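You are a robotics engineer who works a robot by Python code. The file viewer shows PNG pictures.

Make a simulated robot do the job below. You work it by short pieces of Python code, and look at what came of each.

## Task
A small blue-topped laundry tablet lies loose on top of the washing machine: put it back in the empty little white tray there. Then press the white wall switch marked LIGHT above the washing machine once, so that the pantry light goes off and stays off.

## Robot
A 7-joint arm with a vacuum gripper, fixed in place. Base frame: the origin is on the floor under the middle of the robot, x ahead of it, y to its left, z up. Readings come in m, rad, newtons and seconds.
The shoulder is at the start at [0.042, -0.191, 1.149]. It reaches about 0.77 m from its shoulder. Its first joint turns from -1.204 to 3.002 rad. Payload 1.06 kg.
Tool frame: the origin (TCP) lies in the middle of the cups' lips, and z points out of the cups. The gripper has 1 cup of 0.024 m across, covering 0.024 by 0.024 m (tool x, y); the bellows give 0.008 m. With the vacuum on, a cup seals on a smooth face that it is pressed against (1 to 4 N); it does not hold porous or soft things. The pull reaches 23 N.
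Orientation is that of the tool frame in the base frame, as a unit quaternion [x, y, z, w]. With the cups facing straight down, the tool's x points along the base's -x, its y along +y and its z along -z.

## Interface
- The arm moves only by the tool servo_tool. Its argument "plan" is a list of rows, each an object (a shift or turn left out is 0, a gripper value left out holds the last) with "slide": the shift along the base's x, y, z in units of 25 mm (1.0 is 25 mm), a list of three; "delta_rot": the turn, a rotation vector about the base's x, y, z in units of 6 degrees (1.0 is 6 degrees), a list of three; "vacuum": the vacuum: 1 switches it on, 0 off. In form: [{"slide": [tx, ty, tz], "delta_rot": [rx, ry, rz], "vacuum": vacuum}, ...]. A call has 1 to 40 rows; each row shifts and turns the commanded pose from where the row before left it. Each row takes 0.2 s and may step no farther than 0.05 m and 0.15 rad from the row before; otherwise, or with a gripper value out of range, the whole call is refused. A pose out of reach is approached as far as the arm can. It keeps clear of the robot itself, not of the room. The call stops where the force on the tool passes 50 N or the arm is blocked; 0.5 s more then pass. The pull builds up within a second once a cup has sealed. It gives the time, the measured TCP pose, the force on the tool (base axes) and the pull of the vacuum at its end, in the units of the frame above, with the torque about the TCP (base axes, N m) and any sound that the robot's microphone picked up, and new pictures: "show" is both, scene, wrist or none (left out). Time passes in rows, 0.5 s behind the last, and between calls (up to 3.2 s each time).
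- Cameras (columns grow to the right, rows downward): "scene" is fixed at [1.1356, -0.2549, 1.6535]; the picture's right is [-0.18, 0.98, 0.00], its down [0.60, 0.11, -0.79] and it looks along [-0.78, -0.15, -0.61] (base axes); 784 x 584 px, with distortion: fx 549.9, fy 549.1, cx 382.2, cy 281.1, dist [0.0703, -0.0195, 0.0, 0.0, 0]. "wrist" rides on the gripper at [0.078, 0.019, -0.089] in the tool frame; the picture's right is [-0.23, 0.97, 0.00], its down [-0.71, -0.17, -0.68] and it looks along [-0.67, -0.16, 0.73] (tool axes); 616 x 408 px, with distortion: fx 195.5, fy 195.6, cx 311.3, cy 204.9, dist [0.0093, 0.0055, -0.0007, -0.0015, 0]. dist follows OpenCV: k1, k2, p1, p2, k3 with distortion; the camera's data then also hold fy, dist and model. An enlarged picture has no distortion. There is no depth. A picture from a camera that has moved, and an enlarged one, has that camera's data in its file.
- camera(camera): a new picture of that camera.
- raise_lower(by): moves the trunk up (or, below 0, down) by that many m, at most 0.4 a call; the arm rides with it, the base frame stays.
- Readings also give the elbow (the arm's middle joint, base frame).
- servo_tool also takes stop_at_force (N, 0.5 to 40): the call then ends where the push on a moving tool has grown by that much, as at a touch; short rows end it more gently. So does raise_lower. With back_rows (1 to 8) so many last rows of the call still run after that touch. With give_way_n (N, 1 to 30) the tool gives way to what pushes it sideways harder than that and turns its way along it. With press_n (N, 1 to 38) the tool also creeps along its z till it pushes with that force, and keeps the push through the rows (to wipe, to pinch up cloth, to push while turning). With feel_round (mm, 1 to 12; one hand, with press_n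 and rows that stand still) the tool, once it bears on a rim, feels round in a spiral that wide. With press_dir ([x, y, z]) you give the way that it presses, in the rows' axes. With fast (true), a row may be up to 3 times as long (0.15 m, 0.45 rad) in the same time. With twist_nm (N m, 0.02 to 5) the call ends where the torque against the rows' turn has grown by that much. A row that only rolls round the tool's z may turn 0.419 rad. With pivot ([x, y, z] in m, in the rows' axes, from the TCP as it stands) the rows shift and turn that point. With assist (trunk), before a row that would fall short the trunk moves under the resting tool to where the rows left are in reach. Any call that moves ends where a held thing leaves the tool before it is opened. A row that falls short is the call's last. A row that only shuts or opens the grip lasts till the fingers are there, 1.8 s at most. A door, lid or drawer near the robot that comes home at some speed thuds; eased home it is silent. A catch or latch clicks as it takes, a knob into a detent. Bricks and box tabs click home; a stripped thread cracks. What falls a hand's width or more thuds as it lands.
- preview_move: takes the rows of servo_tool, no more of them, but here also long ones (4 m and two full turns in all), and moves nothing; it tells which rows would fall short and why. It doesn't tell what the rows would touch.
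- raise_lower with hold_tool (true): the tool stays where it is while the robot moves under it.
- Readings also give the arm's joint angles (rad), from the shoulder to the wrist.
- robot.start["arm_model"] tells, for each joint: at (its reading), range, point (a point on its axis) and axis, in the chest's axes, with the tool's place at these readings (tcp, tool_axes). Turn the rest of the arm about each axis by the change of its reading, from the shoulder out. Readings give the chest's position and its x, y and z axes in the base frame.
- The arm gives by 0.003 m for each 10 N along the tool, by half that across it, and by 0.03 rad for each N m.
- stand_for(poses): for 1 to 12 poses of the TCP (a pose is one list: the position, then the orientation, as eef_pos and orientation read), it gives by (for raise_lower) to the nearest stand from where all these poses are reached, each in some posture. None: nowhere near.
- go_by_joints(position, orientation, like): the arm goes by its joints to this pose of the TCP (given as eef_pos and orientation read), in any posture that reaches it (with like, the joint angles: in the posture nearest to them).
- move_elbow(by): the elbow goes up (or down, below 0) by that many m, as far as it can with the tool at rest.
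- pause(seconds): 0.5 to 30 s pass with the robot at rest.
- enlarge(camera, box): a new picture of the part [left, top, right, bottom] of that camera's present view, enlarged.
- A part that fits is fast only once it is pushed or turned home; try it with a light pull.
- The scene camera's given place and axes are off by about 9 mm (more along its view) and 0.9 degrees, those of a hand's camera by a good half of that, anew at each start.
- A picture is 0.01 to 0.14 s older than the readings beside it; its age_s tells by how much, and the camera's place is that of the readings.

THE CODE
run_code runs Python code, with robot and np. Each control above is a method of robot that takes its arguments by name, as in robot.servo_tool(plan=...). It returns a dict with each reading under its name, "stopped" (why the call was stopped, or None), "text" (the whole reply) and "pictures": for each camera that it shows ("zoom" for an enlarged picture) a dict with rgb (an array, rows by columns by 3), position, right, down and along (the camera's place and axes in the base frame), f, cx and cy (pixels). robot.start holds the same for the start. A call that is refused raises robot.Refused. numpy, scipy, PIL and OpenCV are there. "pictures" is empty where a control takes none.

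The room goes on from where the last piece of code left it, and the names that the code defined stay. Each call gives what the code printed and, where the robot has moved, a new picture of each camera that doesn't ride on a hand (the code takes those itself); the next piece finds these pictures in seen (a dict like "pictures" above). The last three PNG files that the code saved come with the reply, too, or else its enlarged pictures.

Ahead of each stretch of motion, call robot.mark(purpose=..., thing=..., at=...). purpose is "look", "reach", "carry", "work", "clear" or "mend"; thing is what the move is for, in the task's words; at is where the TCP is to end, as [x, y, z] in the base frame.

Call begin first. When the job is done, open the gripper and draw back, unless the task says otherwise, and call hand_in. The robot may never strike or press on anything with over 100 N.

Request:
begin()

```text
The code runs in /workdir/runs/start0.
clock: 0.0
eef_pos: [0.161, -0.2244, 1.3377]
orientation: [0.0, 1.0, 0.0, 0.001]
wrist_force: [0.5, -0.3, -0.3]
wrist_torque: [-0.04, -0.02, 0.02]
pull: 0.0
joint angles: [0.771, 2.452, 0.365, 1.794, -0.449, 2.011, -2.672]
elbow: [-0.0328, -0.3754, 1.3772]
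trunk travel left (down, up): [-0.437, 0.055]
chest position: [0.0232, 0.0004, 1.1574]
chest axes: [[0.942, 0.0004, -0.3356], [-0.0004, 1.0, 0.0], [0.3356, 0.0001, 0.942]]
at 0 s; pictures: scene
```

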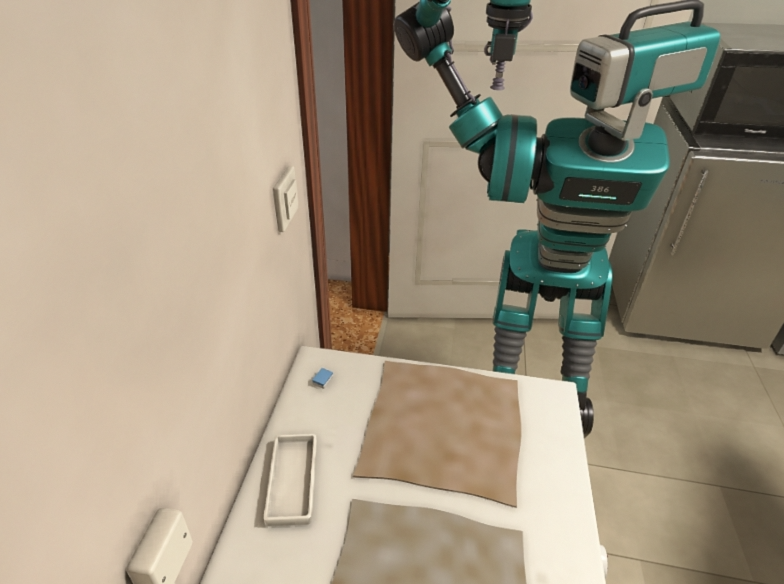

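```python
from PIL import Image
import json
s=robot.start
for k,v in s.items():
    if k!='pictures': print(k, v)
for k,p in s['pictures'].items():
    print(k,{a:b for a,b in p.items() if a!='rgb'})
w=robot.camera(camera='wrist')
print(w['text'])
pw=w['pictures']['wrist']
print({a:b for a,b in pw.items() if a!='rgb'})
Image.fromarray(pw['rgb']).save('w0.png')
z1=robot.enlarge(camera='scene',box=[230,150,350,250])
Image.fromarray(z1['pictures']['zoom']['rgb']).save('z1.png')
z2=robot.enlarge(camera='scene',box=[220,340,420,540])
Image.fromarray(z2['pictures']['zoom']['rgb']).save('z2.png')
print({a:b for a,b in z2['pictures']['zoom'].items() if a!='rgb'})
```

```text
stopped None
text clock: 0.0
eef_pos: [0.161, -0.2244, 1.3377]
orientation: [0.0, 1.0, 0.0, 0.001]
wrist_force: [0.5, -0.3, -0.3]
wrist_torque: [-0.04, -0.02, 0.02]
pull: 0.0
joint angles: [0.771, 2.452, 0.365, 1.794, -0.449, 2.011, -2.672]
elbow: [-0.0328, -0.3754, 1.3772]
trunk travel left (down, up): [-0.437, 0.055]
chest position: [0.0232, 0.0004, 1.1574]
chest axes: [[0.942, 0.0004, -0.3356], [-0.0004, 1.0, 0.0], [0.3356, 0.0001, 0.942]]
clock 0.0
eef_pos [0.161, -0.2244, 1.3377]
orientation [0.0, 1.0, 0.0, 0.001]
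wrist_force [0.5, -0.3, -0.3]
wrist_torque [-0.04, -0.02, 0.02]
pull 0.0
joint angles [0.771, 2.452, 0.365, 1.794, -0.449, 2.011, -2.672]
elbow [-0.0328, -0.3754, 1.3772]
trunk travel left (down, up) [-0.437, 0.055]
chest position [0.0232, 0.0004, 1.1574]
chest axes [[0.942, 0.0004, -0.3356], [-0.0004, 1.0, 0.0], [0.3356, 0.0001, 0.942]]
arm_model {'at': [0.77213, 2.45131, 0.36565, 1.79333, -0.44785, 2.00992, -2.67175], 'range': [[-1.15192, 2.96706], [-0.40143, 2.56563], [-2.56563, 2.56563], [0.03491, 2.51327], [-2.86234, 2.86234], [-2.00713, 2.00713], [-3.00197, 3.00197]], 'point': [[0.02, -0.1244, 0.0], [0.02, -0.1914, 0.0], [-0.0287, -0.249, 0.05], [-0.1276, -0.3755, 0.19], [-0.0845, -0.3552, 0.2706], [0.0068, -0.2247, 0.3889], [0.0254, -0.2247, 0.3371]], 'axis': [[0.0, -1.0, 0.0], [-0.7164, 0.0, -0.6977], [-0.538, -0.6367, 0.5524], [-0.671, 0.7201, 0.1766], [0.6164, 0.4094, 0.6726], [-0.4264, 0.8917, -0.152], [0.3371, 0.0007, -0.9415]], 'slides': [False, False, False, False, False, False, False], 'tcp': [0.0685, -0.2246, 0.2166], 'tool_axes': [[-0.9415, 0.0001, -0.3371], [-0.0002, 1.0, 0.0007], [0.3371, 0.0007, -0.9415]]}
scene {'position': array([ 1.1356, -0.2549,  1.6535]), 'right': array([-0.1836,  0.983 ,  0.    ]), 'down': array([ 0.5991,  0.1119, -0.7928]), 'along': array([-0.7794, -0.1455, -0.6094]), 'f': 549.9, 'cx': 382.2, 'cy': 281.1, 'fy': 549.1, 'dist': array([ 0.0703, -0.0195,  0.    ,  0.    ,  0.    ]), 'model': 'radial', 'age_s': 0.04}
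wrist {'position': array([ 0.0822, -0.2053,  1.4255]), 'right': array([ 2.347e-01,  9.720e-01, -4.000e-04]), 'down': array([ 0.7066, -0.1703,  0.6867]), 'along': array([ 0.6675, -0.1615, -0.7269]), 'f': 195.5, 'cx': 311.3, 'cy': 204.9, 'fy': 195.6, 'dist': array([ 0.0093,  0.0055, -0.0007, -0.0015,  0.    ]), 'model': 'radial', 'age_s': 0.049}
taken
{'position': array([ 0.0822, -0.2053,  1.4255]), 'right': array([ 2.347e-01,  9.720e-01, -4.000e-04]), 'down': array([ 0.7066, -0.1703,  0.6867]), 'along': array([ 0.6675, -0.1615, -0.7269]), 'f': 195.5, 'cx': 311.3, 'cy': 204.9, 'fy': 195.6, 'dist': array([ 0.0093,  0.0055, -0.0007, -0.0015,  0.    ]), 'model': 'radial', 'age_s': 0.049}
{'position': array([ 1.1356, -0.2549,  1.6535]), 'right': array([-0.1836,  0.983 ,  0.    ]), 'down': array([ 0.5991,  0.1119, -0.7928]), 'along': array([-0.7794, -0.1455, -0.6094]), 'f': 1632.5, 'cx': 575.0, 'cy': -174.1, 'age_s': 0.04}
at 0 s; pictures: w0.png, z1.png, z2.png
```

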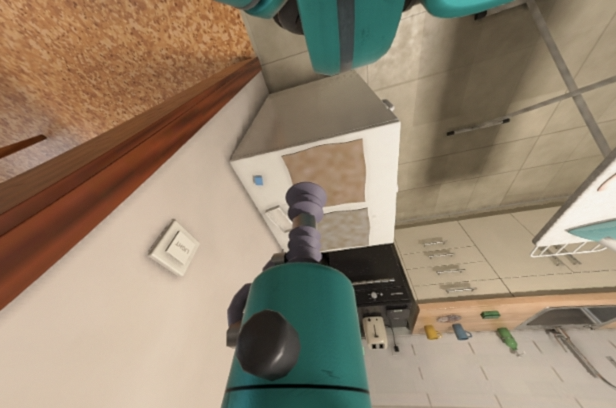

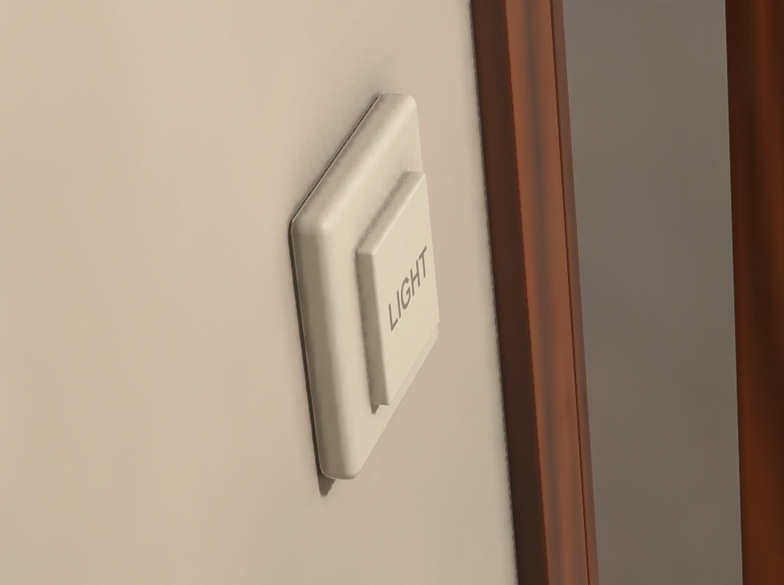

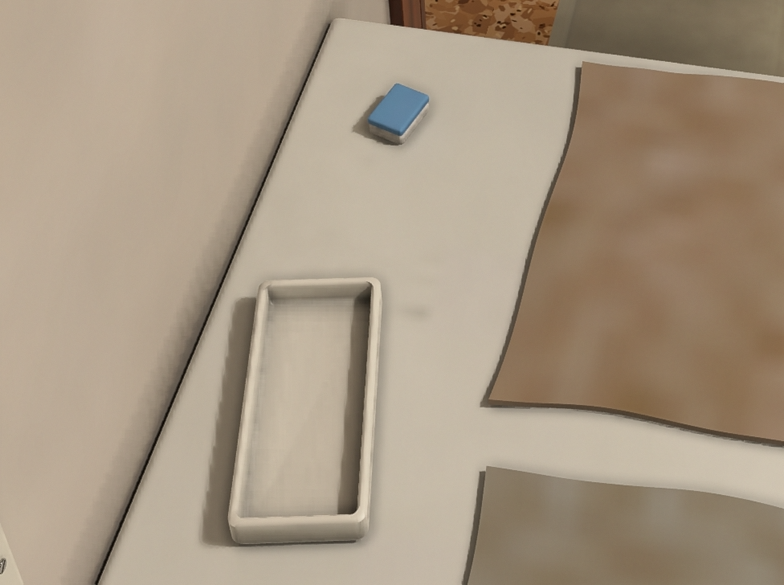

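```python
import cv2
def zoom(cam,box,name):
    r=robot.enlarge(camera=cam,box=box); p=r['pictures']['zoom']
    Image.fromarray(p['rgb']).save(name); return p
def ray(p,u,v):
    f=p['f']; fy=p.get('fy',f)
    if 'dist' in p and p['dist'] is not None:
        K=np.array([[f,0,p['cx']],[0,fy,p['cy']],[0,0,1.]])
        x,y=cv2.undistortPoints(np.array([[[u,v]]],float),K,np.array(p['dist'],float))[0,0]
    else:
        x=(u-p['cx'])/f; y=(v-p['cy'])/fy
    d=np.array(p['along'])+x*np.array(p['right'])+y*np.array(p['down'])
    return np.array(p['position']),d/np.linalg.norm(d)
def tri(rays):
    A=np.zeros((3,3));b=np.zeros(3)
    for o,d in rays:
        M=np.eye(3)-np.outer(d,d);A+=M;b+=M@o
    X=np.linalg.solve(A,b)
    return X,[round(float(np.linalg.norm(np.cross(X-o,d))),4) for o,d in rays]
def onz(r,z):
    o,d=r; return o+d*(z-o[2])/d[2]
def proj(p,X):
    q=np.array(X)-p['position']; x=q@p['right']/(q@p['along']); y=q@p['down']/(q@p['along'])
    if 'dist' in p:
        k1,k2,p1,p2,k3=p['dist']; r2=x*x+y*y; s=1+k1*r2+k2*r2*r2
        x,y=x*s+2*p1*x*y+p2*(r2+2*x*x), y*s+p1*(r2+2*y*y)+2*p2*x*y
    return np.array([p['cx']+p['f']*x,p['cy']+p.get('fy',p['f'])*y])
sS=z1['pictures']['zoom']; sT=z2['pictures']['zoom']
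wS=zoom('wrist',[125,210,230,285],'a.png')
wT=zoom('wrist',[215,145,350,240],'b.png')
sTab=zoom('scene',[290,340,370,400],'c.png')
for p in (wS,wT,sTab): print(p['rgb'].shape,p['f'],p['cx'],p['cy'])
```

```text
(411, 616, 3) 1076.2 1034.9 -28.3
(411, 616, 3) 845.7 431.4 258.6
(585, 784, 3) 5374.5 900.5 -575.2
at 0 s; pictures: a.png, b.png, c.png
```

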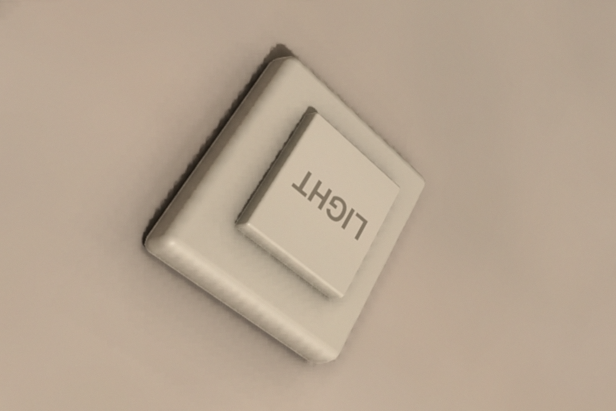

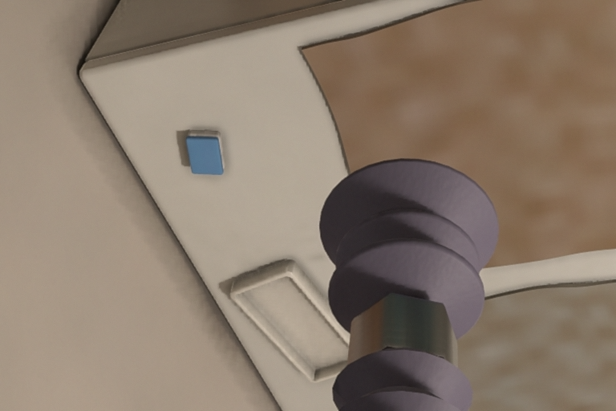

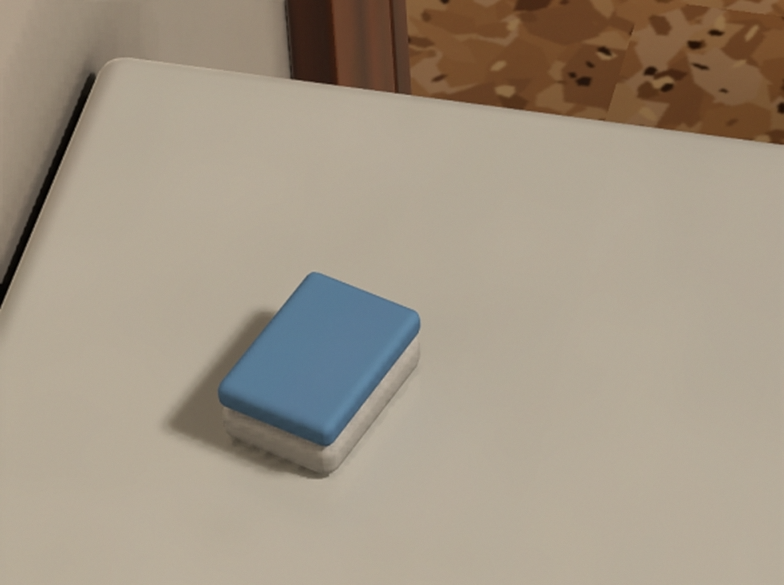

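```python
np.set_printoptions(precision=4,suppress=True)
print('tablet',tri([ray(sTab,320,352),ray(wT,205,156)]))
print('corner',tri([ray(sTab,110,60),ray(wT,82,69)]))
print('cloth corner',tri([ray(sT,583,63),ray(wT,302,48)]))
print('tray c1',tri([ray(sT,260,281),ray(wT,231,293)]))
print('tray c2',tri([ray(sT,380,278),ray(wT,292,266)]))
print('tray c3',tri([ray(sT,230,524),ray(wT,313,381)]))
# switch key corners
for n,a,b in [('top near robot',(423,172),(243,226)),('top far',(371,254),(341,297)),('bot far',(388,404),(400,187)),('bot near',(439,322),(315,111)),('text',(409,290),(330,205))]:
    print(n,tri([ray(sS,*a),ray(wS,*b)]))
for z in (0.86,0.87,0.88):
    print(z,[onz(ray(sTab,*a),z) for a in [(313,271),(421,314),(329,433),(218,389)]])
```

```text
tablet (array([ 0.4438, -0.4928,  0.8627]), [0.0081, 0.0081])
corner (array([ 0.3556, -0.5637,  0.8431]), [0.0098, 0.0098])
cloth corner (array([ 0.3728, -0.3842,  0.8536]), [0.008, 0.008])
tray c1 (array([ 0.5943, -0.5327,  0.8693]), [0.0088, 0.0088])
tray c2 (array([ 0.5767, -0.4659,  0.8661]), [0.009, 0.009])
tray c3 (array([ 0.7374, -0.4993,  0.8696]), [0.0077, 0.0077])
top near robot (array([ 0.3302, -0.5526,  1.2165]), [0.0042, 0.0042])
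top far (array([ 0.38  , -0.5516,  1.2164]), [0.0043, 0.0043])
bot far (array([ 0.3796, -0.5511,  1.167 ]), [0.0053, 0.0053])
bot near (array([ 0.3294, -0.5521,  1.1661]), [0.0048, 0.0048])
text (array([ 0.3552, -0.551 ,  1.1915]), [0.0044, 0.0044])
0.86 [array([ 0.4169, -0.5092,  0.86  ]), array([ 0.4242, -0.4849,  0.86  ]), array([ 0.4579, -0.4946,  0.86  ]), array([ 0.4509, -0.5191,  0.86  ])]
0.87 [array([ 0.426, -0.506,  0.87 ]), array([ 0.4332, -0.482 ,  0.87  ]), array([ 0.4664, -0.4916,  0.87  ]), array([ 0.4595, -0.5158,  0.87  ])]
0.88 [array([ 0.435 , -0.5028,  0.88  ]), array([ 0.4422, -0.4791,  0.88  ]), array([ 0.475 , -0.4886,  0.88  ]), array([ 0.4681, -0.5124,  0.88  ])]
at 0 s; pictures: none, as the robot has not moved
```

```python
sG=zoom('scene',[440,0,570,100],'a.png')
print(proj(sG,s['eef_pos']), proj(sG,np.array(s['eef_pos'])+[0,0,0.05]),proj(sG,pw['position']))
wC=zoom('wrist',[250,170,370,280],'b.png')
print(wC['rgb'].shape,wC['f'],wC['cx'],wC['cy'],proj(wC,s['eef_pos']))
p0=np.array(s['eef_pos'])
def row(d,rv=(0,0,0),vac=None):
    r={'slide':[float(x)/0.025 for x in d],'delta_rot':[float(np.degrees(x))/6 for x in rv]}
    if vac is not None: r['vacuum']=vac
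    return r
r=robot.preview_move(plan=[row(np.array([0.444,-0.495,0.95])-p0),row([0,0,-0.09]),row([0,0,0.06]),row([0.21,0.01,0]),row([0,0,-0.06])])
print(r)
print(robot.stand_for(poses=[[0.444,-0.495,0.86,0,1,0,0],[0.655,-0.485,0.865,0,1,0,0],[0.655,-0.485,0.92,0,1,0,0]]))
```

```text
[393.4419 508.3162] [417.4766 328.5141] [504.0386 119.5002]
(411, 616, 3) 730.5 312.3 130.3 [312.0817 121.9901]
{'stopped': None, 'text': 'would fall short: row 1, 2, 3, 4, 5 (row 1: joint 7 at its end (1 is at the shoulder); short by 0.148 m and 0.0 rad; no clear posture reaches the last pose from here; with assist the robot looks for a place from which the rows are in reach)', 'would fall short': 'row 1, 2, 3, 4, 5 (row 1: joint 7 at its end (1 is at the shoulder); short by 0.148 m and 0.0 rad; no clear posture reaches the last pose from here; with assist the robot looks for a place from which the rows are in reach)', 'pictures': {}}
{'stopped': None, 'text': 'by: None', 'by': None, 'pictures': {}}
at 0 s; pictures: scene, a.png, b.png
```

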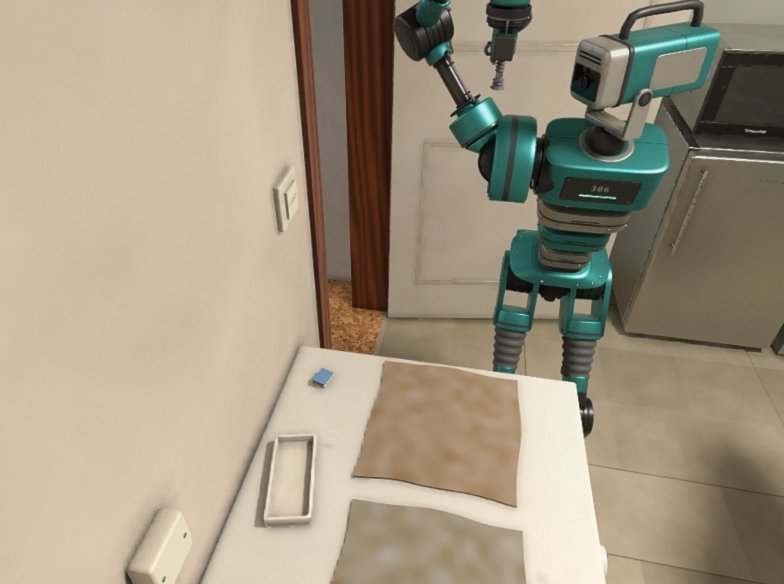

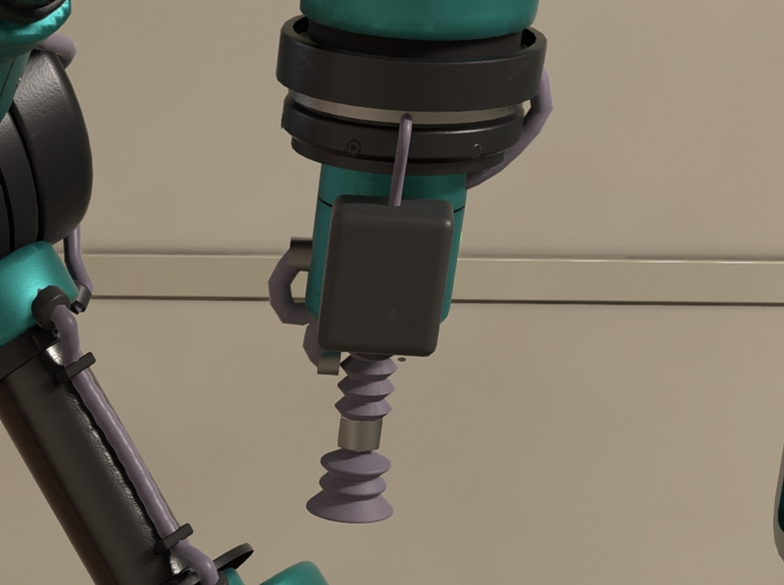

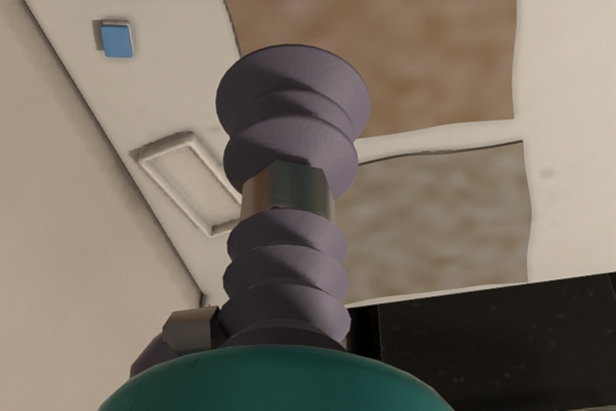

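```python
from scipy.spatial.transform import Rotation as R
Rd=R.from_quat([0,1,0,0])
def ori(yaw=0,tilt=0,tdir=0):
    ax=np.array([np.sin(np.radians(tdir)),-np.cos(np.radians(tdir)),0])
    return R.from_rotvec(ax*np.radians(tilt))*R.from_euler('z',yaw,degrees=True)*Rd
for P in ([0.444,-0.49,0.86],[0.58,-0.49,0.87],[0.61,-0.485,0.87],[0.63,-0.48,0.87],[0.655,-0.475,0.87]):
    out=[]
    for yaw in (-90,-45,0,45,90,180):
        out.append((yaw,robot.stand_for(poses=[list(P)+list(ori(yaw).as_quat())])['by']))
    print(P,out)
```

```text
[0.444, -0.49, 0.86] [(-90, -0.1), (-45, -0.1), (0, -0.1), (45, -0.1), (90, -0.1), (180, -0.1)]
[0.58, -0.49, 0.87] [(-90, None), (-45, None), (0, None), (45, None), (90, None), (180, None)]
[0.61, -0.485, 0.87] [(-90, None), (-45, None), (0, None), (45, None), (90, None), (180, None)]
[0.63, -0.48, 0.87] [(-90, None), (-45, None), (0, None), (45, None), (90, None), (180, None)]
[0.655, -0.475, 0.87] [(-90, None), (-45, None), (0, None), (45, None), (90, None), (180, None)]
at 0 s; pictures: scene
```

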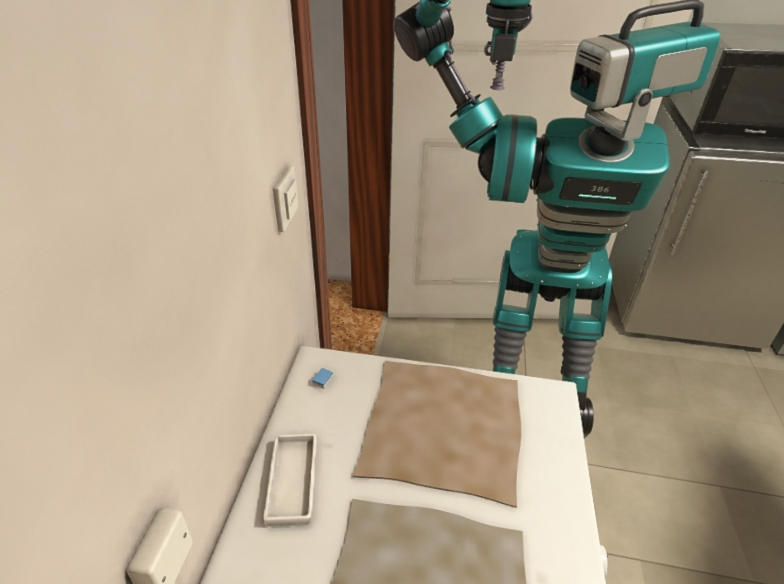

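```python
from scipy.optimize import least_squares
am=s['arm_model']
AX=np.array(am['axis']);AX/=np.linalg.norm(AX,axis=1)[:,None];PT=np.array(am['point']);Q0=np.array(am['at']);RG=np.array(am['range'])
def fk(q,cp=None,ca=None):
    cp=np.array(s['chest position']) if cp is None else np.array(cp)
    ca=np.array(s['chest axes']) if ca is None else np.array(ca)
    Rm=ca.T.copy();t=cp.copy();pts=[]
    for i in range(7):
        pts.append(Rm@PT[i]+t)
        Ri=R.from_rotvec(AX[i]*(q[i]-Q0[i])).as_matrix()
        t=t+Rm@(PT[i]-Ri@PT[i]);Rm=Rm@Ri
    return Rm@np.array(am['tcp'])+t,Rm@np.array(am['tool_axes']).T,np.array(pts)
print(fk(s['joint angles']))
for q4 in (0.035,0.1,0.2,0.3,0.4,0.5,0.6,0.8):
    q=Q0.copy();q[3]=q4;_,_,pts=fk(q);print(q4,np.linalg.norm(pts[5]-pts[1]))
for P in ([0.61,-0.485,0.87],[0.63,-0.48,0.87],[0.655,-0.475,0.87]):
    print(P,[(t,robot.stand_for(poses=[list(P)+list(ori(0,t,-27).as_quat())])['by']) for t in (10,15,20,25,30,35,40)])
print(ori(0,20,-27).as_matrix())
print([(x,robot.stand_for(poses=[[x,-0.49,0.87,0,1,0,0]])['by']) for x in (0.46,0.48,0.5,0.52,0.54,0.56)])
```

```text
(array([ 0.1606, -0.2244,  1.3381]), array([[-1.    ,  0.0004, -0.0009],
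       [ 0.0004,  1.    , -0.0015],
       [ 0.0009, -0.0015, -1.    ]]), array([[ 0.0421, -0.124 ,  1.1507],
       [ 0.0421, -0.191 ,  1.1507],
       [ 0.0131, -0.2486,  1.2142],
       [-0.0329, -0.375 ,  1.3794],
       [ 0.0349, -0.3546,  1.4407],
       [ 0.1608, -0.2241,  1.5211],
       [ 0.1608, -0.2242,  1.466 ]]))
0.035 0.5834441457940652
0.1 0.5838050795141595
0.2 0.5831686503742394
0.3 0.5810894604379236
0.4 0.5775728716790881
0.5 0.5726279568167036
0.6 0.5662674843085921
0.8 0.5493692912574246
[0.61, -0.485, 0.87] [(10, None), (15, -0.2), (20, -0.2), (25, -0.2), (30, -0.2), (35, -0.2), (40, -0.2)]
[0.63, -0.48, 0.87] [(10, None), (15, None), (20, -0.2), (25, -0.2), (30, -0.2), (35, -0.2), (40, -0.2)]
[0.655, -0.475, 0.87] [(10, None), (15, None), (20, None), (25, None), (30, -0.2), (35, -0.2), (40, -0.2)]
[[-0.9521  0.0244  0.3047]
 [-0.0244  0.9876 -0.1553]
 [-0.3047 -0.1553 -0.9397]]
[(0.46, -0.1), (0.48, -0.1), (0.5, -0.1), (0.52, -0.1), (0.54, -0.1), (0.56, None)]
at 0 s; pictures: scene
```

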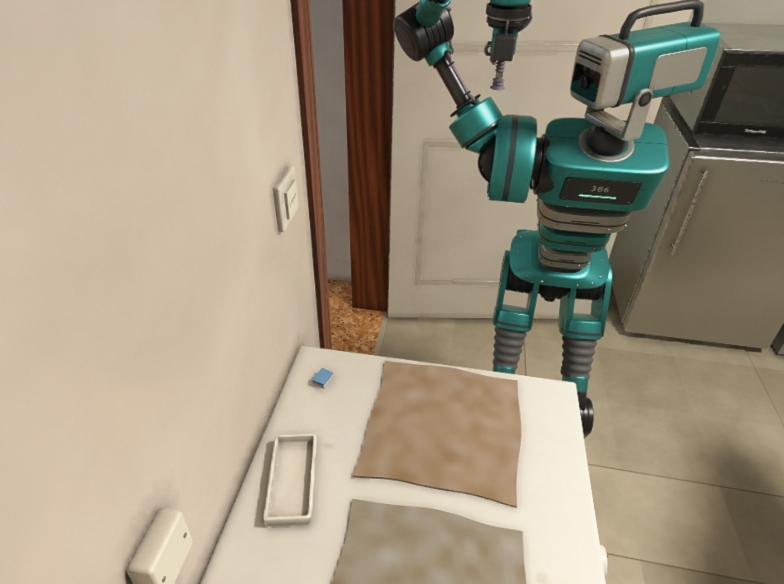

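```python
sL=zoom('scene',[420,200,700,450],'a.png')
sTr=zoom('scene',[230,420,370,540],'b.png')
wT2=zoom('wrist',[225,165,315,240],'c.png')
sc=s['pictures']['scene']
def ony(r,y):
    o,d=r; return o+d*(y-o[1])/d[1]
for px,y in [((560,262),0),((520,275),-0.1),((513,320),-0.1),((506,368),-0.1),((582,330),0.1),((577,378),0.1),((585,415),0.2)]:
    print(px,ony(ray(sc,*px),y))
```

```text
(560, 262) [-0.1817  0.      0.761 ]
(520, 275) [-0.1721 -0.1     0.7093]
(513, 320) [-0.1342 -0.1     0.5713]
(506, 368) [-0.0833 -0.1     0.4211]
(582, 330) [-0.1533  0.1     0.5488]
(577, 378) [-0.0638  0.1     0.4399]
(585, 415) [-0.1982  0.2     0.133 ]
at 0 s; pictures: a.png, b.png, c.png
```

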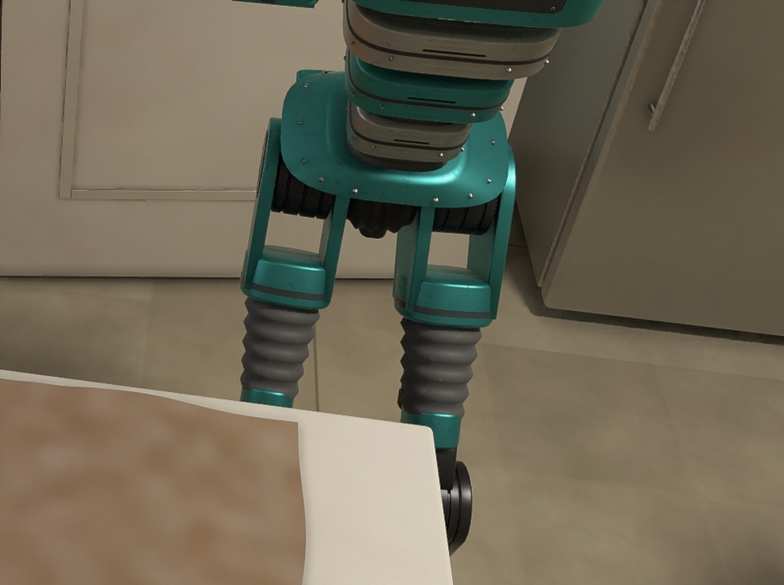

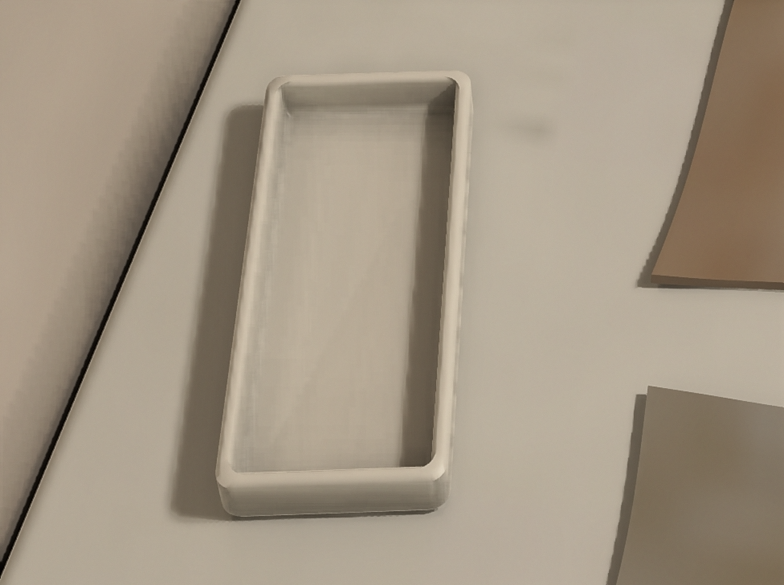

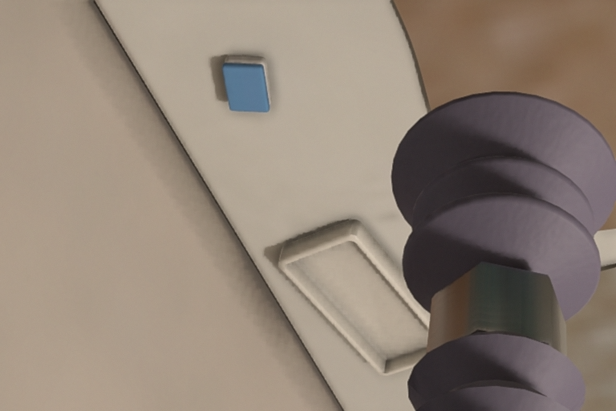

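```python
from scipy import ndimage as ndi
def corr(p,x):
    B=np.array([p['right'],p['down'],p['along']],float).T
    U,_,Vt=np.linalg.svd(B);B=U@Vt
    B2=B@R.from_rotvec(x[3:6]).as_matrix()
    q={k:v for k,v in p.items() if k!='rgb'}
    q['position']=np.array(p['position'])+B@x[:3];q['right'],q['down'],q['along']=B2.T
    return q
# lip edge in wrist zoom
def edge_along(img,c,d,r0,r1):
    rs=np.arange(r0,r1,0.25);P=np.array(c)+rs[:,None]*np.array(d)
    v=np.stack([ndi.map_coordinates(ndi.gaussian_filter(img[...,k].astype(float),1.0),[P[:,1],P[:,0]],order=1) for k in range(3)],1)
    g=np.linalg.norm(np.gradient(v,axis=0),axis=1);g=ndi.gaussian_filter1d(g,2)
    return P[np.argmax(g)]
lip=[]
for a in np.radians(np.arange(165,385,10)):
    d=np.array([77*np.cos(a),57*np.sin(a)]);L=np.linalg.norm(d)
    lip.append(edge_along(wC['rgb'],(293,101),d/L,L-8,L+8))
lip=np.array(lip)
im=wC['rgb'].copy()
for u in lip: cv2.circle(im,tuple(int(round(x)) for x in u),1,(255,0,0),-1)
Image.fromarray(im).save('a.png')
obs={ # name: list of (cam, pic, uv, sigma px)
 't0':[('s',sTab,(313,271),3),('w',wT2,(222,63),1.5)],
 't1':[('s',sTab,(421,314),3),('w',wT2,(263,65),1.5)],
 't2':[('s',sTab,(329,433),3),('w',wT2,(270,112),1.5)],
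 't3':[('s',sTab,(218,389),3),('w',wT2,(230,110),1.5)],
 'cloth':[('s',sT,(583,63),1.5),('w',wT,(302,48),1.5)],
 'r0':[('s',sTr,(274,79),3),('w',wT2,(282,265),2)],
 'r1':[('s',sTr,(464,75),3),('w',wT2,(354,231),2)],
 'r3':[('s',sTr,(223,479),3),('w',wT2,(384,372),2)],
 'k0':[('s',sS,(423,172),3),('w',wS,(243,226),2.5)],
 'k1':[('s',sS,(371,254),3),('w',wS,(341,297),2.5)],
 'k2':[('s',sS,(388,404),3),('w',wS,(400,187),2.5)],
 'k3':[('s',sS,(439,322),3),('w',wS,(315,111),2.5)],
 'kL':[('s',sS,(391,331),1.5),('w',wS,(367,221),1.5)],
}
X0={k:tri([ray(p,*uv) for _,p,uv,_ in v])[0] for k,v in obs.items()}
tcp0=(np.array(s['eef_pos'])+ (pw['position']-np.array([-0.078,0.019,0.089])))/2
known=[('s',sG,(350,509),np.array(s['eef_pos']),2.5)]
def ba(verbose=True):
    names=list(obs)
    def res(x):
        c={'s':x[:6],'w':x[6:12]};P=dict(zip(names,x[12:].reshape(-1,3)))
        r=[x[:3]/[0.006,0.006,0.009],x[3:6]/0.011,x[6:9]/0.0035,x[9:12]/0.006]
        for n in names:
            for cam,p,uv,sg in obs[n]:
                r.append((proj(corr(p,c[cam]),P[n])-uv)/sg)
        for cam,p,uv,X,sg in known: r.append((proj(corr(p,c[cam]),X)-uv)/sg)
        q=corr(wC,c['w'])
        r.append([(np.linalg.norm((onz(ray(q,*u),tcp0[2])-tcp0))-0.012)/0.0008 for u in lip])
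        for grp in (['t0','t1','t2','t3'],[k for k in ('r0','r1','r2','r3') if k in P]):
            z=np.array([P[k][2] for k in grp]);r.append((z-z.mean())/0.0005)
        return np.concatenate([np.ravel(a) for a in r])
    x0=np.concatenate([np.zeros(12)]+[tri([ray(p,*uv) for _,p,uv,_ in obs[n]])[0] for n in names])
    o=least_squares(res,x0,x_scale=0.01)
    sd=np.sqrt(np.diag(np.linalg.inv(o.jac.T@o.jac)))
    P=dict(zip(names,o.x[12:].reshape(-1,3)))
    if verbose:
        print('cost',o.cost,'scene',o.x[:6],'wrist',o.x[6:12])
        for i,n in enumerate(names): print(n,P[n],sd[12+3*i:15+3*i])
    return o.x[:6],o.x[6:12],P
cs,cw,P=ba()
print(np.mean([P[k] for k in ('t0','t1','t2','t3')],0))
```

```text
cost 7.019628463914133 scene [ 0.0044  0.0018 -0.0005 -0.001   0.0116 -0.0101] wrist [ 0.0033  0.0019  0.0038 -0.0006 -0.0021  0.0017]
t0 [ 0.4232 -0.4879  0.8654] [0.0036 0.0036 0.0045]
t1 [ 0.4305 -0.4638  0.8654] [0.0035 0.0034 0.0044]
t2 [ 0.4647 -0.4734  0.8658] [0.0037 0.0035 0.0045]
t3 [ 0.4575 -0.4978  0.8657] [0.0037 0.0037 0.0045]
cloth [ 0.3743 -0.3728  0.8574] [0.0032 0.0031 0.0045]
r0 [ 0.5949 -0.5196  0.8711] [0.0046 0.0041 0.0047]
r1 [ 0.5789 -0.4567  0.8707] [0.0044 0.0037 0.0047]
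r3 [ 0.7349 -0.4876  0.8709] [0.0053 0.0042 0.0048]
k0 [ 0.3297 -0.5412  1.2165] [0.0026 0.0027 0.0021]
k1 [ 0.3789 -0.5408  1.216 ] [0.0029 0.0028 0.0022]
k2 [ 0.3789 -0.54    1.1672] [0.0029 0.0029 0.0024]
k3 [ 0.3293 -0.5405  1.1666] [0.0026 0.0028 0.0024]
kL [ 0.3722 -0.5396  1.1876] [0.0027 0.0028 0.0022]
[ 0.444  -0.4807  0.8656]
at 0 s; pictures: a.png
```

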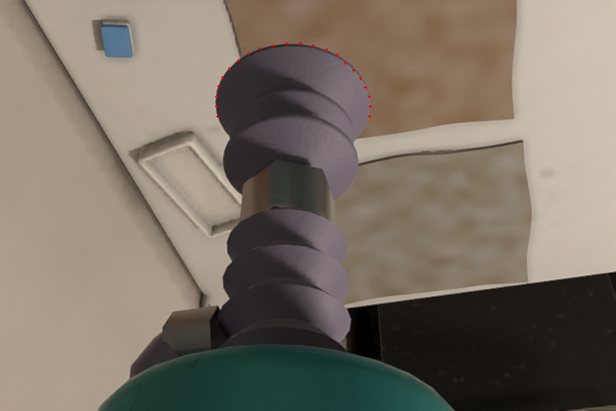

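```python
def sw_ori(roll):
    z=np.array([0,-1.,0]);x=np.array([0,0,1.]);M=np.array([x,np.cross(z,x),z]).T
    return R.from_matrix(M)*R.from_euler('z',roll,degrees=True)
poses=[[0.444,-0.481,0.86]+list(ori(0).as_quat()),[0.444,-0.481,0.93]+list(ori(0).as_quat()),
 [0.622,-0.48,0.87]+list(ori(0,20,-27).as_quat()),[0.622,-0.48,0.915]+list(ori(0,20,-27).as_quat()),
 [0.354,-0.55,1.192]+list(sw_ori(0).as_quat()),[0.354,-0.48,1.192]+list(sw_ori(0).as_quat())]
print(robot.stand_for(poses=poses))
for yaw in (-120,-90,-60,-30,0,30,60,90):
    r=robot.preview_move(plan=[row(np.array([0.43,-0.481,1.12])-p0,[0,0,np.radians(yaw)]),row([0,0,-0.06])])
    print(yaw,r['text'])
```

```text
{'stopped': None, 'text': 'by: -0.1', 'by': -0.1, 'pictures': {}}
-120 every row is in reach
-90 every row is in reach
-60 every row is in reach
-30 every row is in reach
0 would fall short: row 1, 2 (row 1: joint 6, 7 at its end (1 is at the shoulder); short by 0.12 m and 0.0 rad; another posture of the arm reaches the last pose; with assist the robot looks for a place from which the rows are in reach)
30 would fall short: row 1, 2 (row 1: joint 6, 7 at its end (1 is at the shoulder); short by 0.239 m and 0.279 rad; another posture of the arm reaches the last pose; with assist the robot looks for a place from which the rows are in reach)
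60 would fall short: row 1, 2 (row 1: joint 6, 7 at its end (1 is at the shoulder); short by 0.295 m and 0.716 rad; another posture of the arm reaches the last pose; with assist the robot looks for a place from which the rows are in reach)
90 would fall short: row 1, 2 (row 1: joint 6, 7 at its end (1 is at the shoulder); short by 0.33 m and 1.204 rad; another posture of the arm reaches the last pose; with assist the robot looks for a place from which the rows are in reach)
at 0 s; pictures: scene
```

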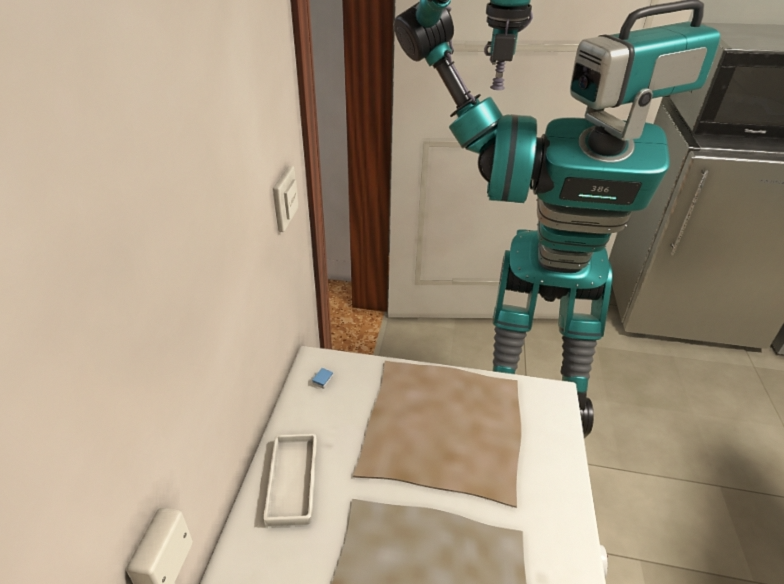

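```python
from scipy.spatial.transform import Slerp
for px in [(293,0),(310,200),(320,340),(308,0),(322,200),(331,345)]:
    print(px,ony(ray(sc,*px),-0.558),ony(ray(sc,*px),-0.54))
def ik(q,p,Rt,cp=None,ca=None):
    q=np.array(q,float)
    for it in range(30):
        t,M,pts=fk(q,cp,ca)
        e=np.r_[p-t,(Rt*R.from_matrix(M).inv()).as_rotvec()]
        if np.linalg.norm(e)<1e-4:break
        J=np.zeros((6,7))
        for i in range(7):
            d=q.copy();d[i]+=1e-4;t2,M2,_=fk(d,cp,ca)
            J[:,i]=np.r_[t2-t,(R.from_matrix(M2)*R.from_matrix(M).inv()).as_rotvec()]/1e-4
        q=np.clip(q+J.T@np.linalg.solve(J@J.T+1e-4*np.eye(6),e),RG[:,0],RG[:,1])
    return q,np.linalg.norm(e),pts
def sim(q,wps,cp=None,ca=None,n=8,ev=2):
    for (a,Ra),(b,Rb) in zip(wps[:-1],wps[1:]):
        sl=Slerp([0,1],R.concatenate([Ra,Rb]))
        for k in range(1,n+1):
            u=k/n;p=np.array(a)*(1-u)+np.array(b)*u
            q,e,pts=ik(q,p,sl(u),cp,ca)
            if k%ev==0: print(np.round(p,3),np.round(q,2),round(e,3),'elb',np.round(pts[3],3),'wr',np.round(pts[5],3))
        print()
cp=np.array(s['chest position'])+[0.005,0,-0.13]
sim(s['joint angles'],[(p0+[0,0,-0.13],ori(0)),([0.444,-0.481,0.92],ori(-60)),([0.444,-0.481,0.865],ori(-60)),([0.62,-0.48,0.91],ori(-60,23,-20)),([0.354,-0.49,1.192],R.from_euler('x',-90,degrees=True)*ori(-60))],cp)
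```

```text
(293, 0) [ 0.2464 -0.558   1.4753] [ 0.2992 -0.54    1.4859]
(310, 200) [ 0.256  -0.558   1.1399] [ 0.3082 -0.54    1.1704]
(320, 340) [ 0.2747 -0.558   0.7929] [ 0.3258 -0.54    0.844 ]
(308, 0) [ 0.1715 -0.558   1.4613] [ 0.2288 -0.54    1.4728]
(322, 200) [ 0.1818 -0.558   1.0992] [ 0.2384 -0.54    1.1321]
(331, 345) [ 0.1978 -0.558   0.7038] [ 0.2535 -0.54    0.7602]
[ 0.232 -0.289  1.136] [ 0.73  2.32  0.14  1.86 -0.7   1.84 -2.56] 0.0 elb [-0.004 -0.41   1.224] wr [ 0.232 -0.289  1.319]
[ 0.302 -0.353  1.064] [ 0.56  2.23 -0.02  1.77 -0.89  1.65 -2.47] 0.0 elb [ 0.035 -0.429  1.208] wr [ 0.302 -0.353  1.247]
[ 0.373 -0.417  0.992] [ 0.24  2.19 -0.05  1.54 -0.94  1.45 -2.41] 0.0 elb [ 0.093 -0.437  1.192] wr [ 0.373 -0.417  1.175]
[ 0.444 -0.481  0.92 ] [-0.25  2.21  0.06  1.14 -0.81  1.31 -2.41] 0.0 elb [ 0.172 -0.432  1.156] wr [ 0.444 -0.481  1.103]

[ 0.444 -0.481  0.906] [-0.27  2.2   0.06  1.15 -0.82  1.28 -2.41] 0.0 elb [ 0.173 -0.434  1.151] wr [ 0.444 -0.481  1.089]
[ 0.444 -0.481  0.893] [-0.29  2.19  0.06  1.16 -0.82  1.25 -2.4 ] 0.0 elb [ 0.175 -0.435  1.146] wr [ 0.444 -0.481  1.076]
[ 0.444 -0.481  0.879] [-0.32  2.18  0.07  1.17 -0.82  1.21 -2.4 ] 0.0 elb [ 0.177 -0.437  1.141] wr [ 0.444 -0.481  1.062]
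[ 0.444 -0.481  0.865] [-0.35  2.17  0.07  1.18 -0.82  1.18 -2.4 ] 0.0 elb [ 0.18  -0.438  1.136] wr [ 0.444 -0.481  1.048]

[ 0.488 -0.481  0.876] [-0.46  2.24  0.15  1.06 -0.76  1.13 -2.42] 0.0 elb [ 0.203 -0.425  1.133] wr [ 0.471 -0.474  1.058]
[ 0.532 -0.48   0.888] [-0.57  2.3   0.22  0.92 -0.69  1.08 -2.45] 0.0 elb [ 0.228 -0.411  1.125] wr [ 0.498 -0.468  1.067]
[ 0.576 -0.48   0.899] [-0.69  2.38  0.28  0.74 -0.62  1.05 -2.5 ] 0.0 elb [ 0.253 -0.394  1.111] wr [ 0.525 -0.462  1.074]
[ 0.62 -0.48  0.91] [-0.86  2.47  0.33  0.47 -0.5   1.06 -2.57] 0.0 elb [ 0.282 -0.371  1.083] wr [ 0.553 -0.456  1.078]

[ 0.554 -0.482  0.98 ] [-0.36  2.53  0.06  1.02 -0.98  0.98 -2.17] 0.0 elb [ 0.229 -0.362  1.192] wr [ 0.502 -0.396  1.134]
[ 0.487 -0.485  1.051] [-0.1   2.57  0.1   1.31 -1.47  1.23 -1.91] 0.001 elb [ 0.183 -0.353  1.238] wr [ 0.454 -0.348  1.167]
[ 0.42  -0.488  1.122] [ 0.09  2.57  0.14  1.56 -1.82  1.54 -1.84] 0.0 elb [ 0.138 -0.352  1.261] wr [ 0.405 -0.316  1.184]
[ 0.354 -0.49   1.192] [ 0.29  2.57  0.12  1.79 -2.12  1.79 -1.92] 0.0 elb [ 0.089 -0.352  1.274] wr [ 0.354 -0.307  1.192]
at 0 s; pictures: none, as the robot has not moved
```

```python
def short(r):
    return {k:r.get(k) for k in ('stopped','eef_pos','orientation','wrist_force','pull','joint angles','elbow','chest position')}
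def path_rows(pts,Ra,Rb,vmax=0.04,wmax=0.13,vac=None,nmin=3):
    # Bezier through control points, eased
    from math import comb
    pts=np.array(pts,float);m=len(pts)-1
    bez=lambda u:sum(comb(m,i)*(1-u)**(m-i)*u**i*pts[i] for i in range(m+1))
    us=np.linspace(0,1,400);C=np.array([bez(u) for u in us]);L=np.r_[0,np.cumsum(np.linalg.norm(np.diff(C,axis=0),axis=1))]
    rv=(Rb*Ra.inv()).as_rotvec()
    for n in range(nmin,41):
        w=np.minimum(1,np.minimum(np.arange(1,n+1),np.arange(n,0,-1))/3.0);f=np.r_[0,np.cumsum(w)/w.sum()]
        if np.diff(f).max()*L[-1]<=vmax and np.diff(f).max()*np.linalg.norm(rv)<=wmax:break
    Pp=np.array([np.interp(f*L[-1],L,C[:,k]) for k in range(3)]).T
    return [row(Pp[i+1]-Pp[i],rv*(f[i+1]-f[i]),vac) for i in range(n)]
hover=np.array([0.444,-0.481,0.90])
robot.mark(purpose='reach',thing='blue-topped laundry tablet',at=[0.444,-0.481,0.866])
r=robot.raise_lower(by=-0.13);print(r['text'])
cur=np.array(r['eef_pos']);Rc=R.from_quat(r['orientation'])
plan=path_rows([cur,[0.42,-0.46,1.02],hover],Rc,ori(-60))
pv=robot.preview_move(plan=plan);print(len(plan),pv['text'])
if pv['text'].startswith('every row') and not r['stopped']:
    r=robot.servo_tool(plan=plan,show='wrist');print(r['text'])
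    pw1=r['pictures']['wrist'];Image.fromarray(pw1['rgb']).save('a.png')
    w1=zoom('wrist',[245,120,365,240],'b.png')
```

```text
clock: 2.1
eef_pos: [0.1919, -0.2237, 1.1963]
orientation: [-0.001, 0.999, 0.001, -0.047]
wrist_force: [-0.7, -0.6, -0.2]
wrist_torque: [0.0, 0.03, 0.04]
pull: 0.1
joint angles: [1.019, 2.56, 0.222, 1.808, -0.387, 2.011, -2.794]
elbow: [-0.0124, -0.3505, 1.2552]
trunk travel left (down, up): [-0.307, 0.185]
chest position: [0.0572, 0.0004, 1.0252]
chest axes: [[0.8439, 0.0, -0.5366], [0.0, 1.0, 0.0], [0.5366, 0.0, 0.8439]]
the hand was carried 0.032 m aside
14 every row is in reach
clock: 5.4
eef_pos: [0.4446, -0.4816, 0.8998]
orientation: [0.499, 0.866, 0.002, -0.001]
wrist_force: [-0.7, 0.4, -0.3]
wrist_torque: [0.0, 0.0, 0.03]
pull: 0.0
joint angles: [0.096, 2.126, 0.023, 1.258, -0.92, 1.297, -2.358]
elbow: [0.1718, -0.4458, 1.1406]
joints allow a turn about the tool's z of: [5.76, -0.698]
trunk travel left (down, up): [-0.307, 0.185]
chest position: [0.0573, -0.0009, 1.0238]
chest axes: [[0.8432, 0.0, -0.5376], [0.0, 1.0, 0.0], [0.5376, 0.0, 0.8432]]
at 5 s; pictures: scene, a.png, b.png
```

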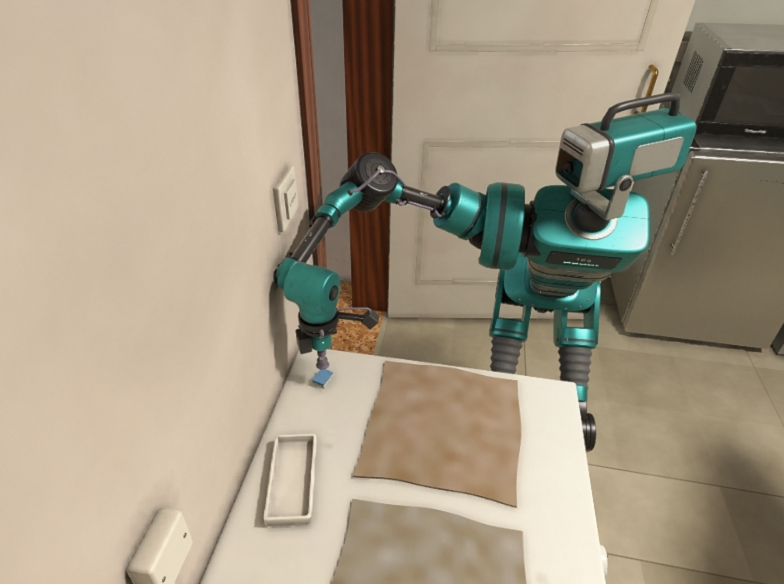

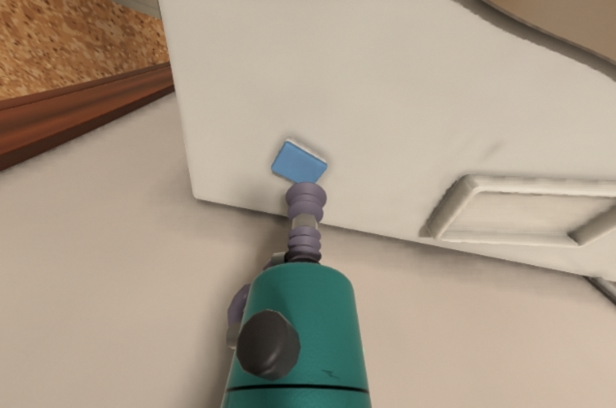

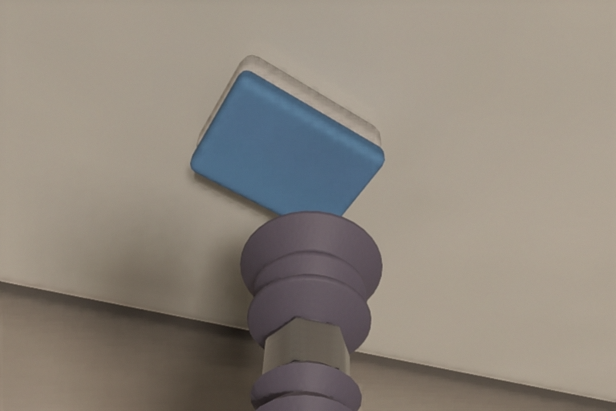

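```python
r1=r
s1=zoom('scene',[285,335,365,395],'a.png')
s1w=zoom('scene',[230,200,390,360],'b.png')
w1t=zoom('wrist',[410,140,616,280],'c.png')
print(proj(corr(s1,cs),r1['eef_pos']))
for k in ('t0','t1','t2','t3'): print(k,proj(corr(w1,cw),P[k]))
for k in ('r0','r1','r3'): print(k,proj(corr(w1t,cw),P[k]))
t,M,pts=fk(r1['joint angles'],r1['chest position'],r1['chest axes']);print(t,pts)
print([proj(corr(s1w,cs),x) for x in pts[3:]])
```

```text
[355.3426 278.5084]
t0 [207.9238 147.3885]
t1 [266.4224  50.155 ]
t2 [416.5287 138.5661]
t3 [349.0301 220.2445]
r0 [124.6467 282.709 ]
r1 [250.2843 123.9419]
r3 [531.5716 297.019 ]
[ 0.445  -0.4834  0.9005] [[ 0.0742 -0.1253  1.013 ]
 [ 0.0742 -0.1923  1.013 ]
 [ 0.0958 -0.2692  1.0556]
 [ 0.1722 -0.4482  1.1421]
 [ 0.2536 -0.4939  1.1347]
 [ 0.445  -0.4838  1.0835]
 [ 0.445  -0.4838  1.0285]]
[array([602.3529, -65.8004]), array([483.9728,  10.702 ]), array([406.1151, 315.5348]), array([413.2765, 406.9794])]
at 5 s; pictures: a.png, b.png, c.png
```

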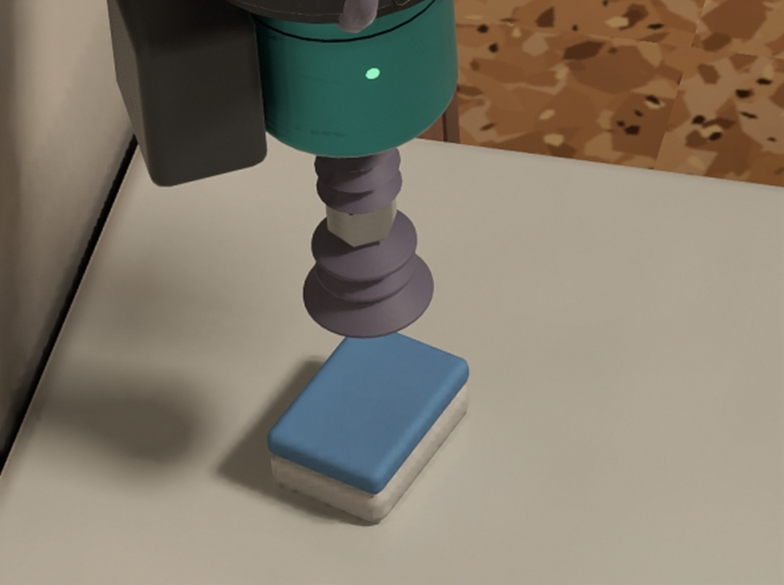

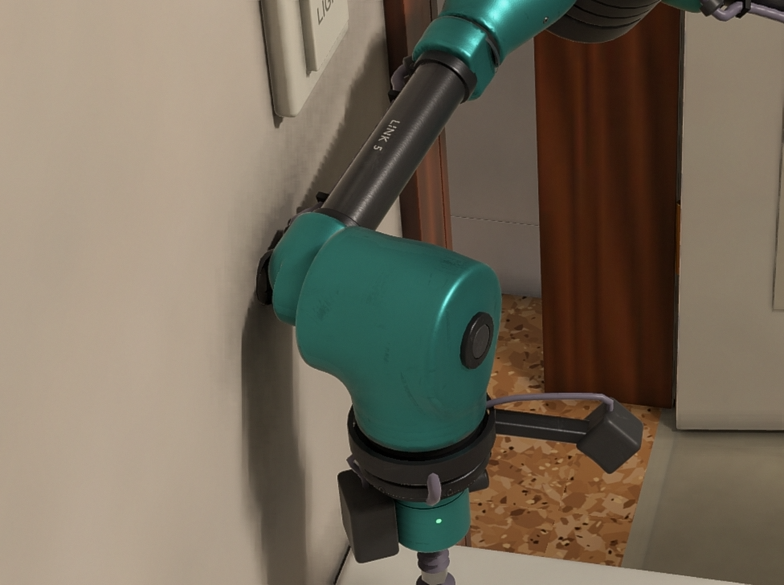

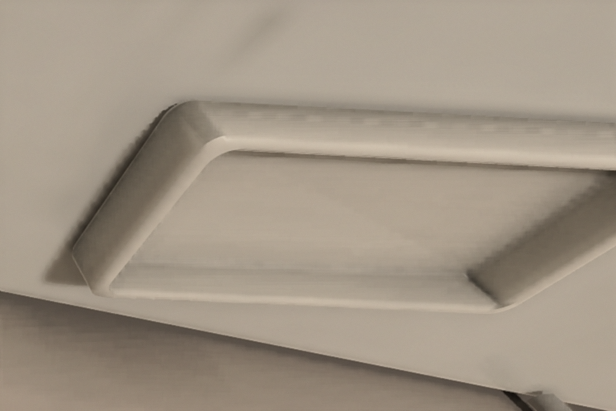

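```python
obs['t0'].append(('w',w1,(191,168),3));obs['t1'].append(('w',w1,(244,78),3));obs['t2'].append(('w',w1,(386,161),3))
obs['r0'].append(('w',w1t,(100,292),5));obs['r1'].append(('w',w1t,(218,141),5));obs['r3'].append(('w',w1t,(502,309),5))
known.append(('s',s1,(368.5,290),np.array(r1['eef_pos']),3))
cs,cw,P=ba()
tab=np.mean([P[k] for k in ('t0','t1','t2','t3')],0);print('tab',tab)
print(proj(corr(s1,cs),r1['eef_pos']),proj(corr(w1,cw),r1['eef_pos']))
for n in ('t0','t1','t2'):
    print(n,[np.round(proj(corr(p,{'s':cs,'w':cw}[c]),P[n])-uv,1) for c,p,uv,_ in obs[n]])
Rt=R.from_quat(r1['orientation']);print('cam in tool',Rt.inv().apply(w1['position']-np.array(r1['eef_pos'])), R.from_quat(s['orientation']).inv().apply(pw['position']-p0))
print(s1w['f'])
o,d=ray(corr(s1w,cs),258,280)
for x in (0.40,0.42,0.445): print(o+d*(x-o[0])/d[0])
print('wall at plate',tri([ray(corr(sS,cs),290,226),ray(corr(wS,cw),308,361)]),tri([ray(corr(sS,cs),378,96),ray(corr(wS,cw),143,240)]))
print('machine back edge',[onz(ray(corr(w1,cw),*u),0.85) for u in ((0,283),(610,402))])
```

```text
cost 17.40574388062931 scene [ 0.0041  0.0002  0.0001 -0.0005  0.0093 -0.002 ] wrist [ 0.0045  0.0024  0.002   0.0033 -0.0113 -0.0011]
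t0 [ 0.4196 -0.4934  0.8651] [0.0006 0.0007 0.0009]
t1 [ 0.427  -0.4694  0.8652] [0.0005 0.0006 0.0009]
t2 [ 0.4607 -0.4792  0.8654] [0.0006 0.0006 0.0009]
t3 [ 0.4538 -0.5032  0.8653] [0.0008 0.0008 0.0009]
cloth [ 0.371  -0.3776  0.8562] [0.0011 0.0009 0.0015]
r0 [ 0.591  -0.5258  0.8702] [0.001  0.0011 0.0011]
r1 [ 0.5756 -0.4625  0.8698] [0.001  0.001  0.0011]
r3 [ 0.7316 -0.4943  0.8698] [0.0011 0.0013 0.0011]
k0 [ 0.327  -0.5431  1.2187] [0.0013 0.001  0.001 ]
k1 [ 0.3762 -0.5427  1.2181] [0.0014 0.001  0.001 ]
k2 [ 0.376  -0.5424  1.1691] [0.0013 0.001  0.0011]
k3 [ 0.3264 -0.5429  1.1686] [0.0012 0.001  0.001 ]
kL [ 0.3693 -0.5418  1.1896] [0.0011 0.0008 0.0008]
tab [ 0.4403 -0.4863  0.8653]
[375.5655 294.5307] [309.9322 251.4877]
t0 [array([-1. , -1.4]), array([0. , 1.3]), array([-0.2, -2. ])]
t1 [array([-1.1, -1.2]), array([-1.1,  1.3]), array([ 0.7, -3. ])]
t2 [array([-1.9, -1. ]), array([-1.1, -1.4]), array([ 3.1, -2.7])]
cam in tool [ 0.0768  0.0191 -0.0912] [ 0.0786  0.0191 -0.088 ]
2010.3
[ 0.4    -0.5753  1.0612]
[ 0.42   -0.5664  1.0773]
[ 0.445  -0.5554  1.0975]
wall at plate (array([ 0.3913, -0.5596,  1.2335]), [0.0008, 0.0008]) (array([ 0.3109, -0.5599,  1.2326]), [0.0006, 0.0006])
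machine back edge [array([ 0.3715, -0.558 ,  0.85  ]), array([ 0.568, -0.557,  0.85 ])]
at 5 s; pictures: none, as the robot has not moved
```

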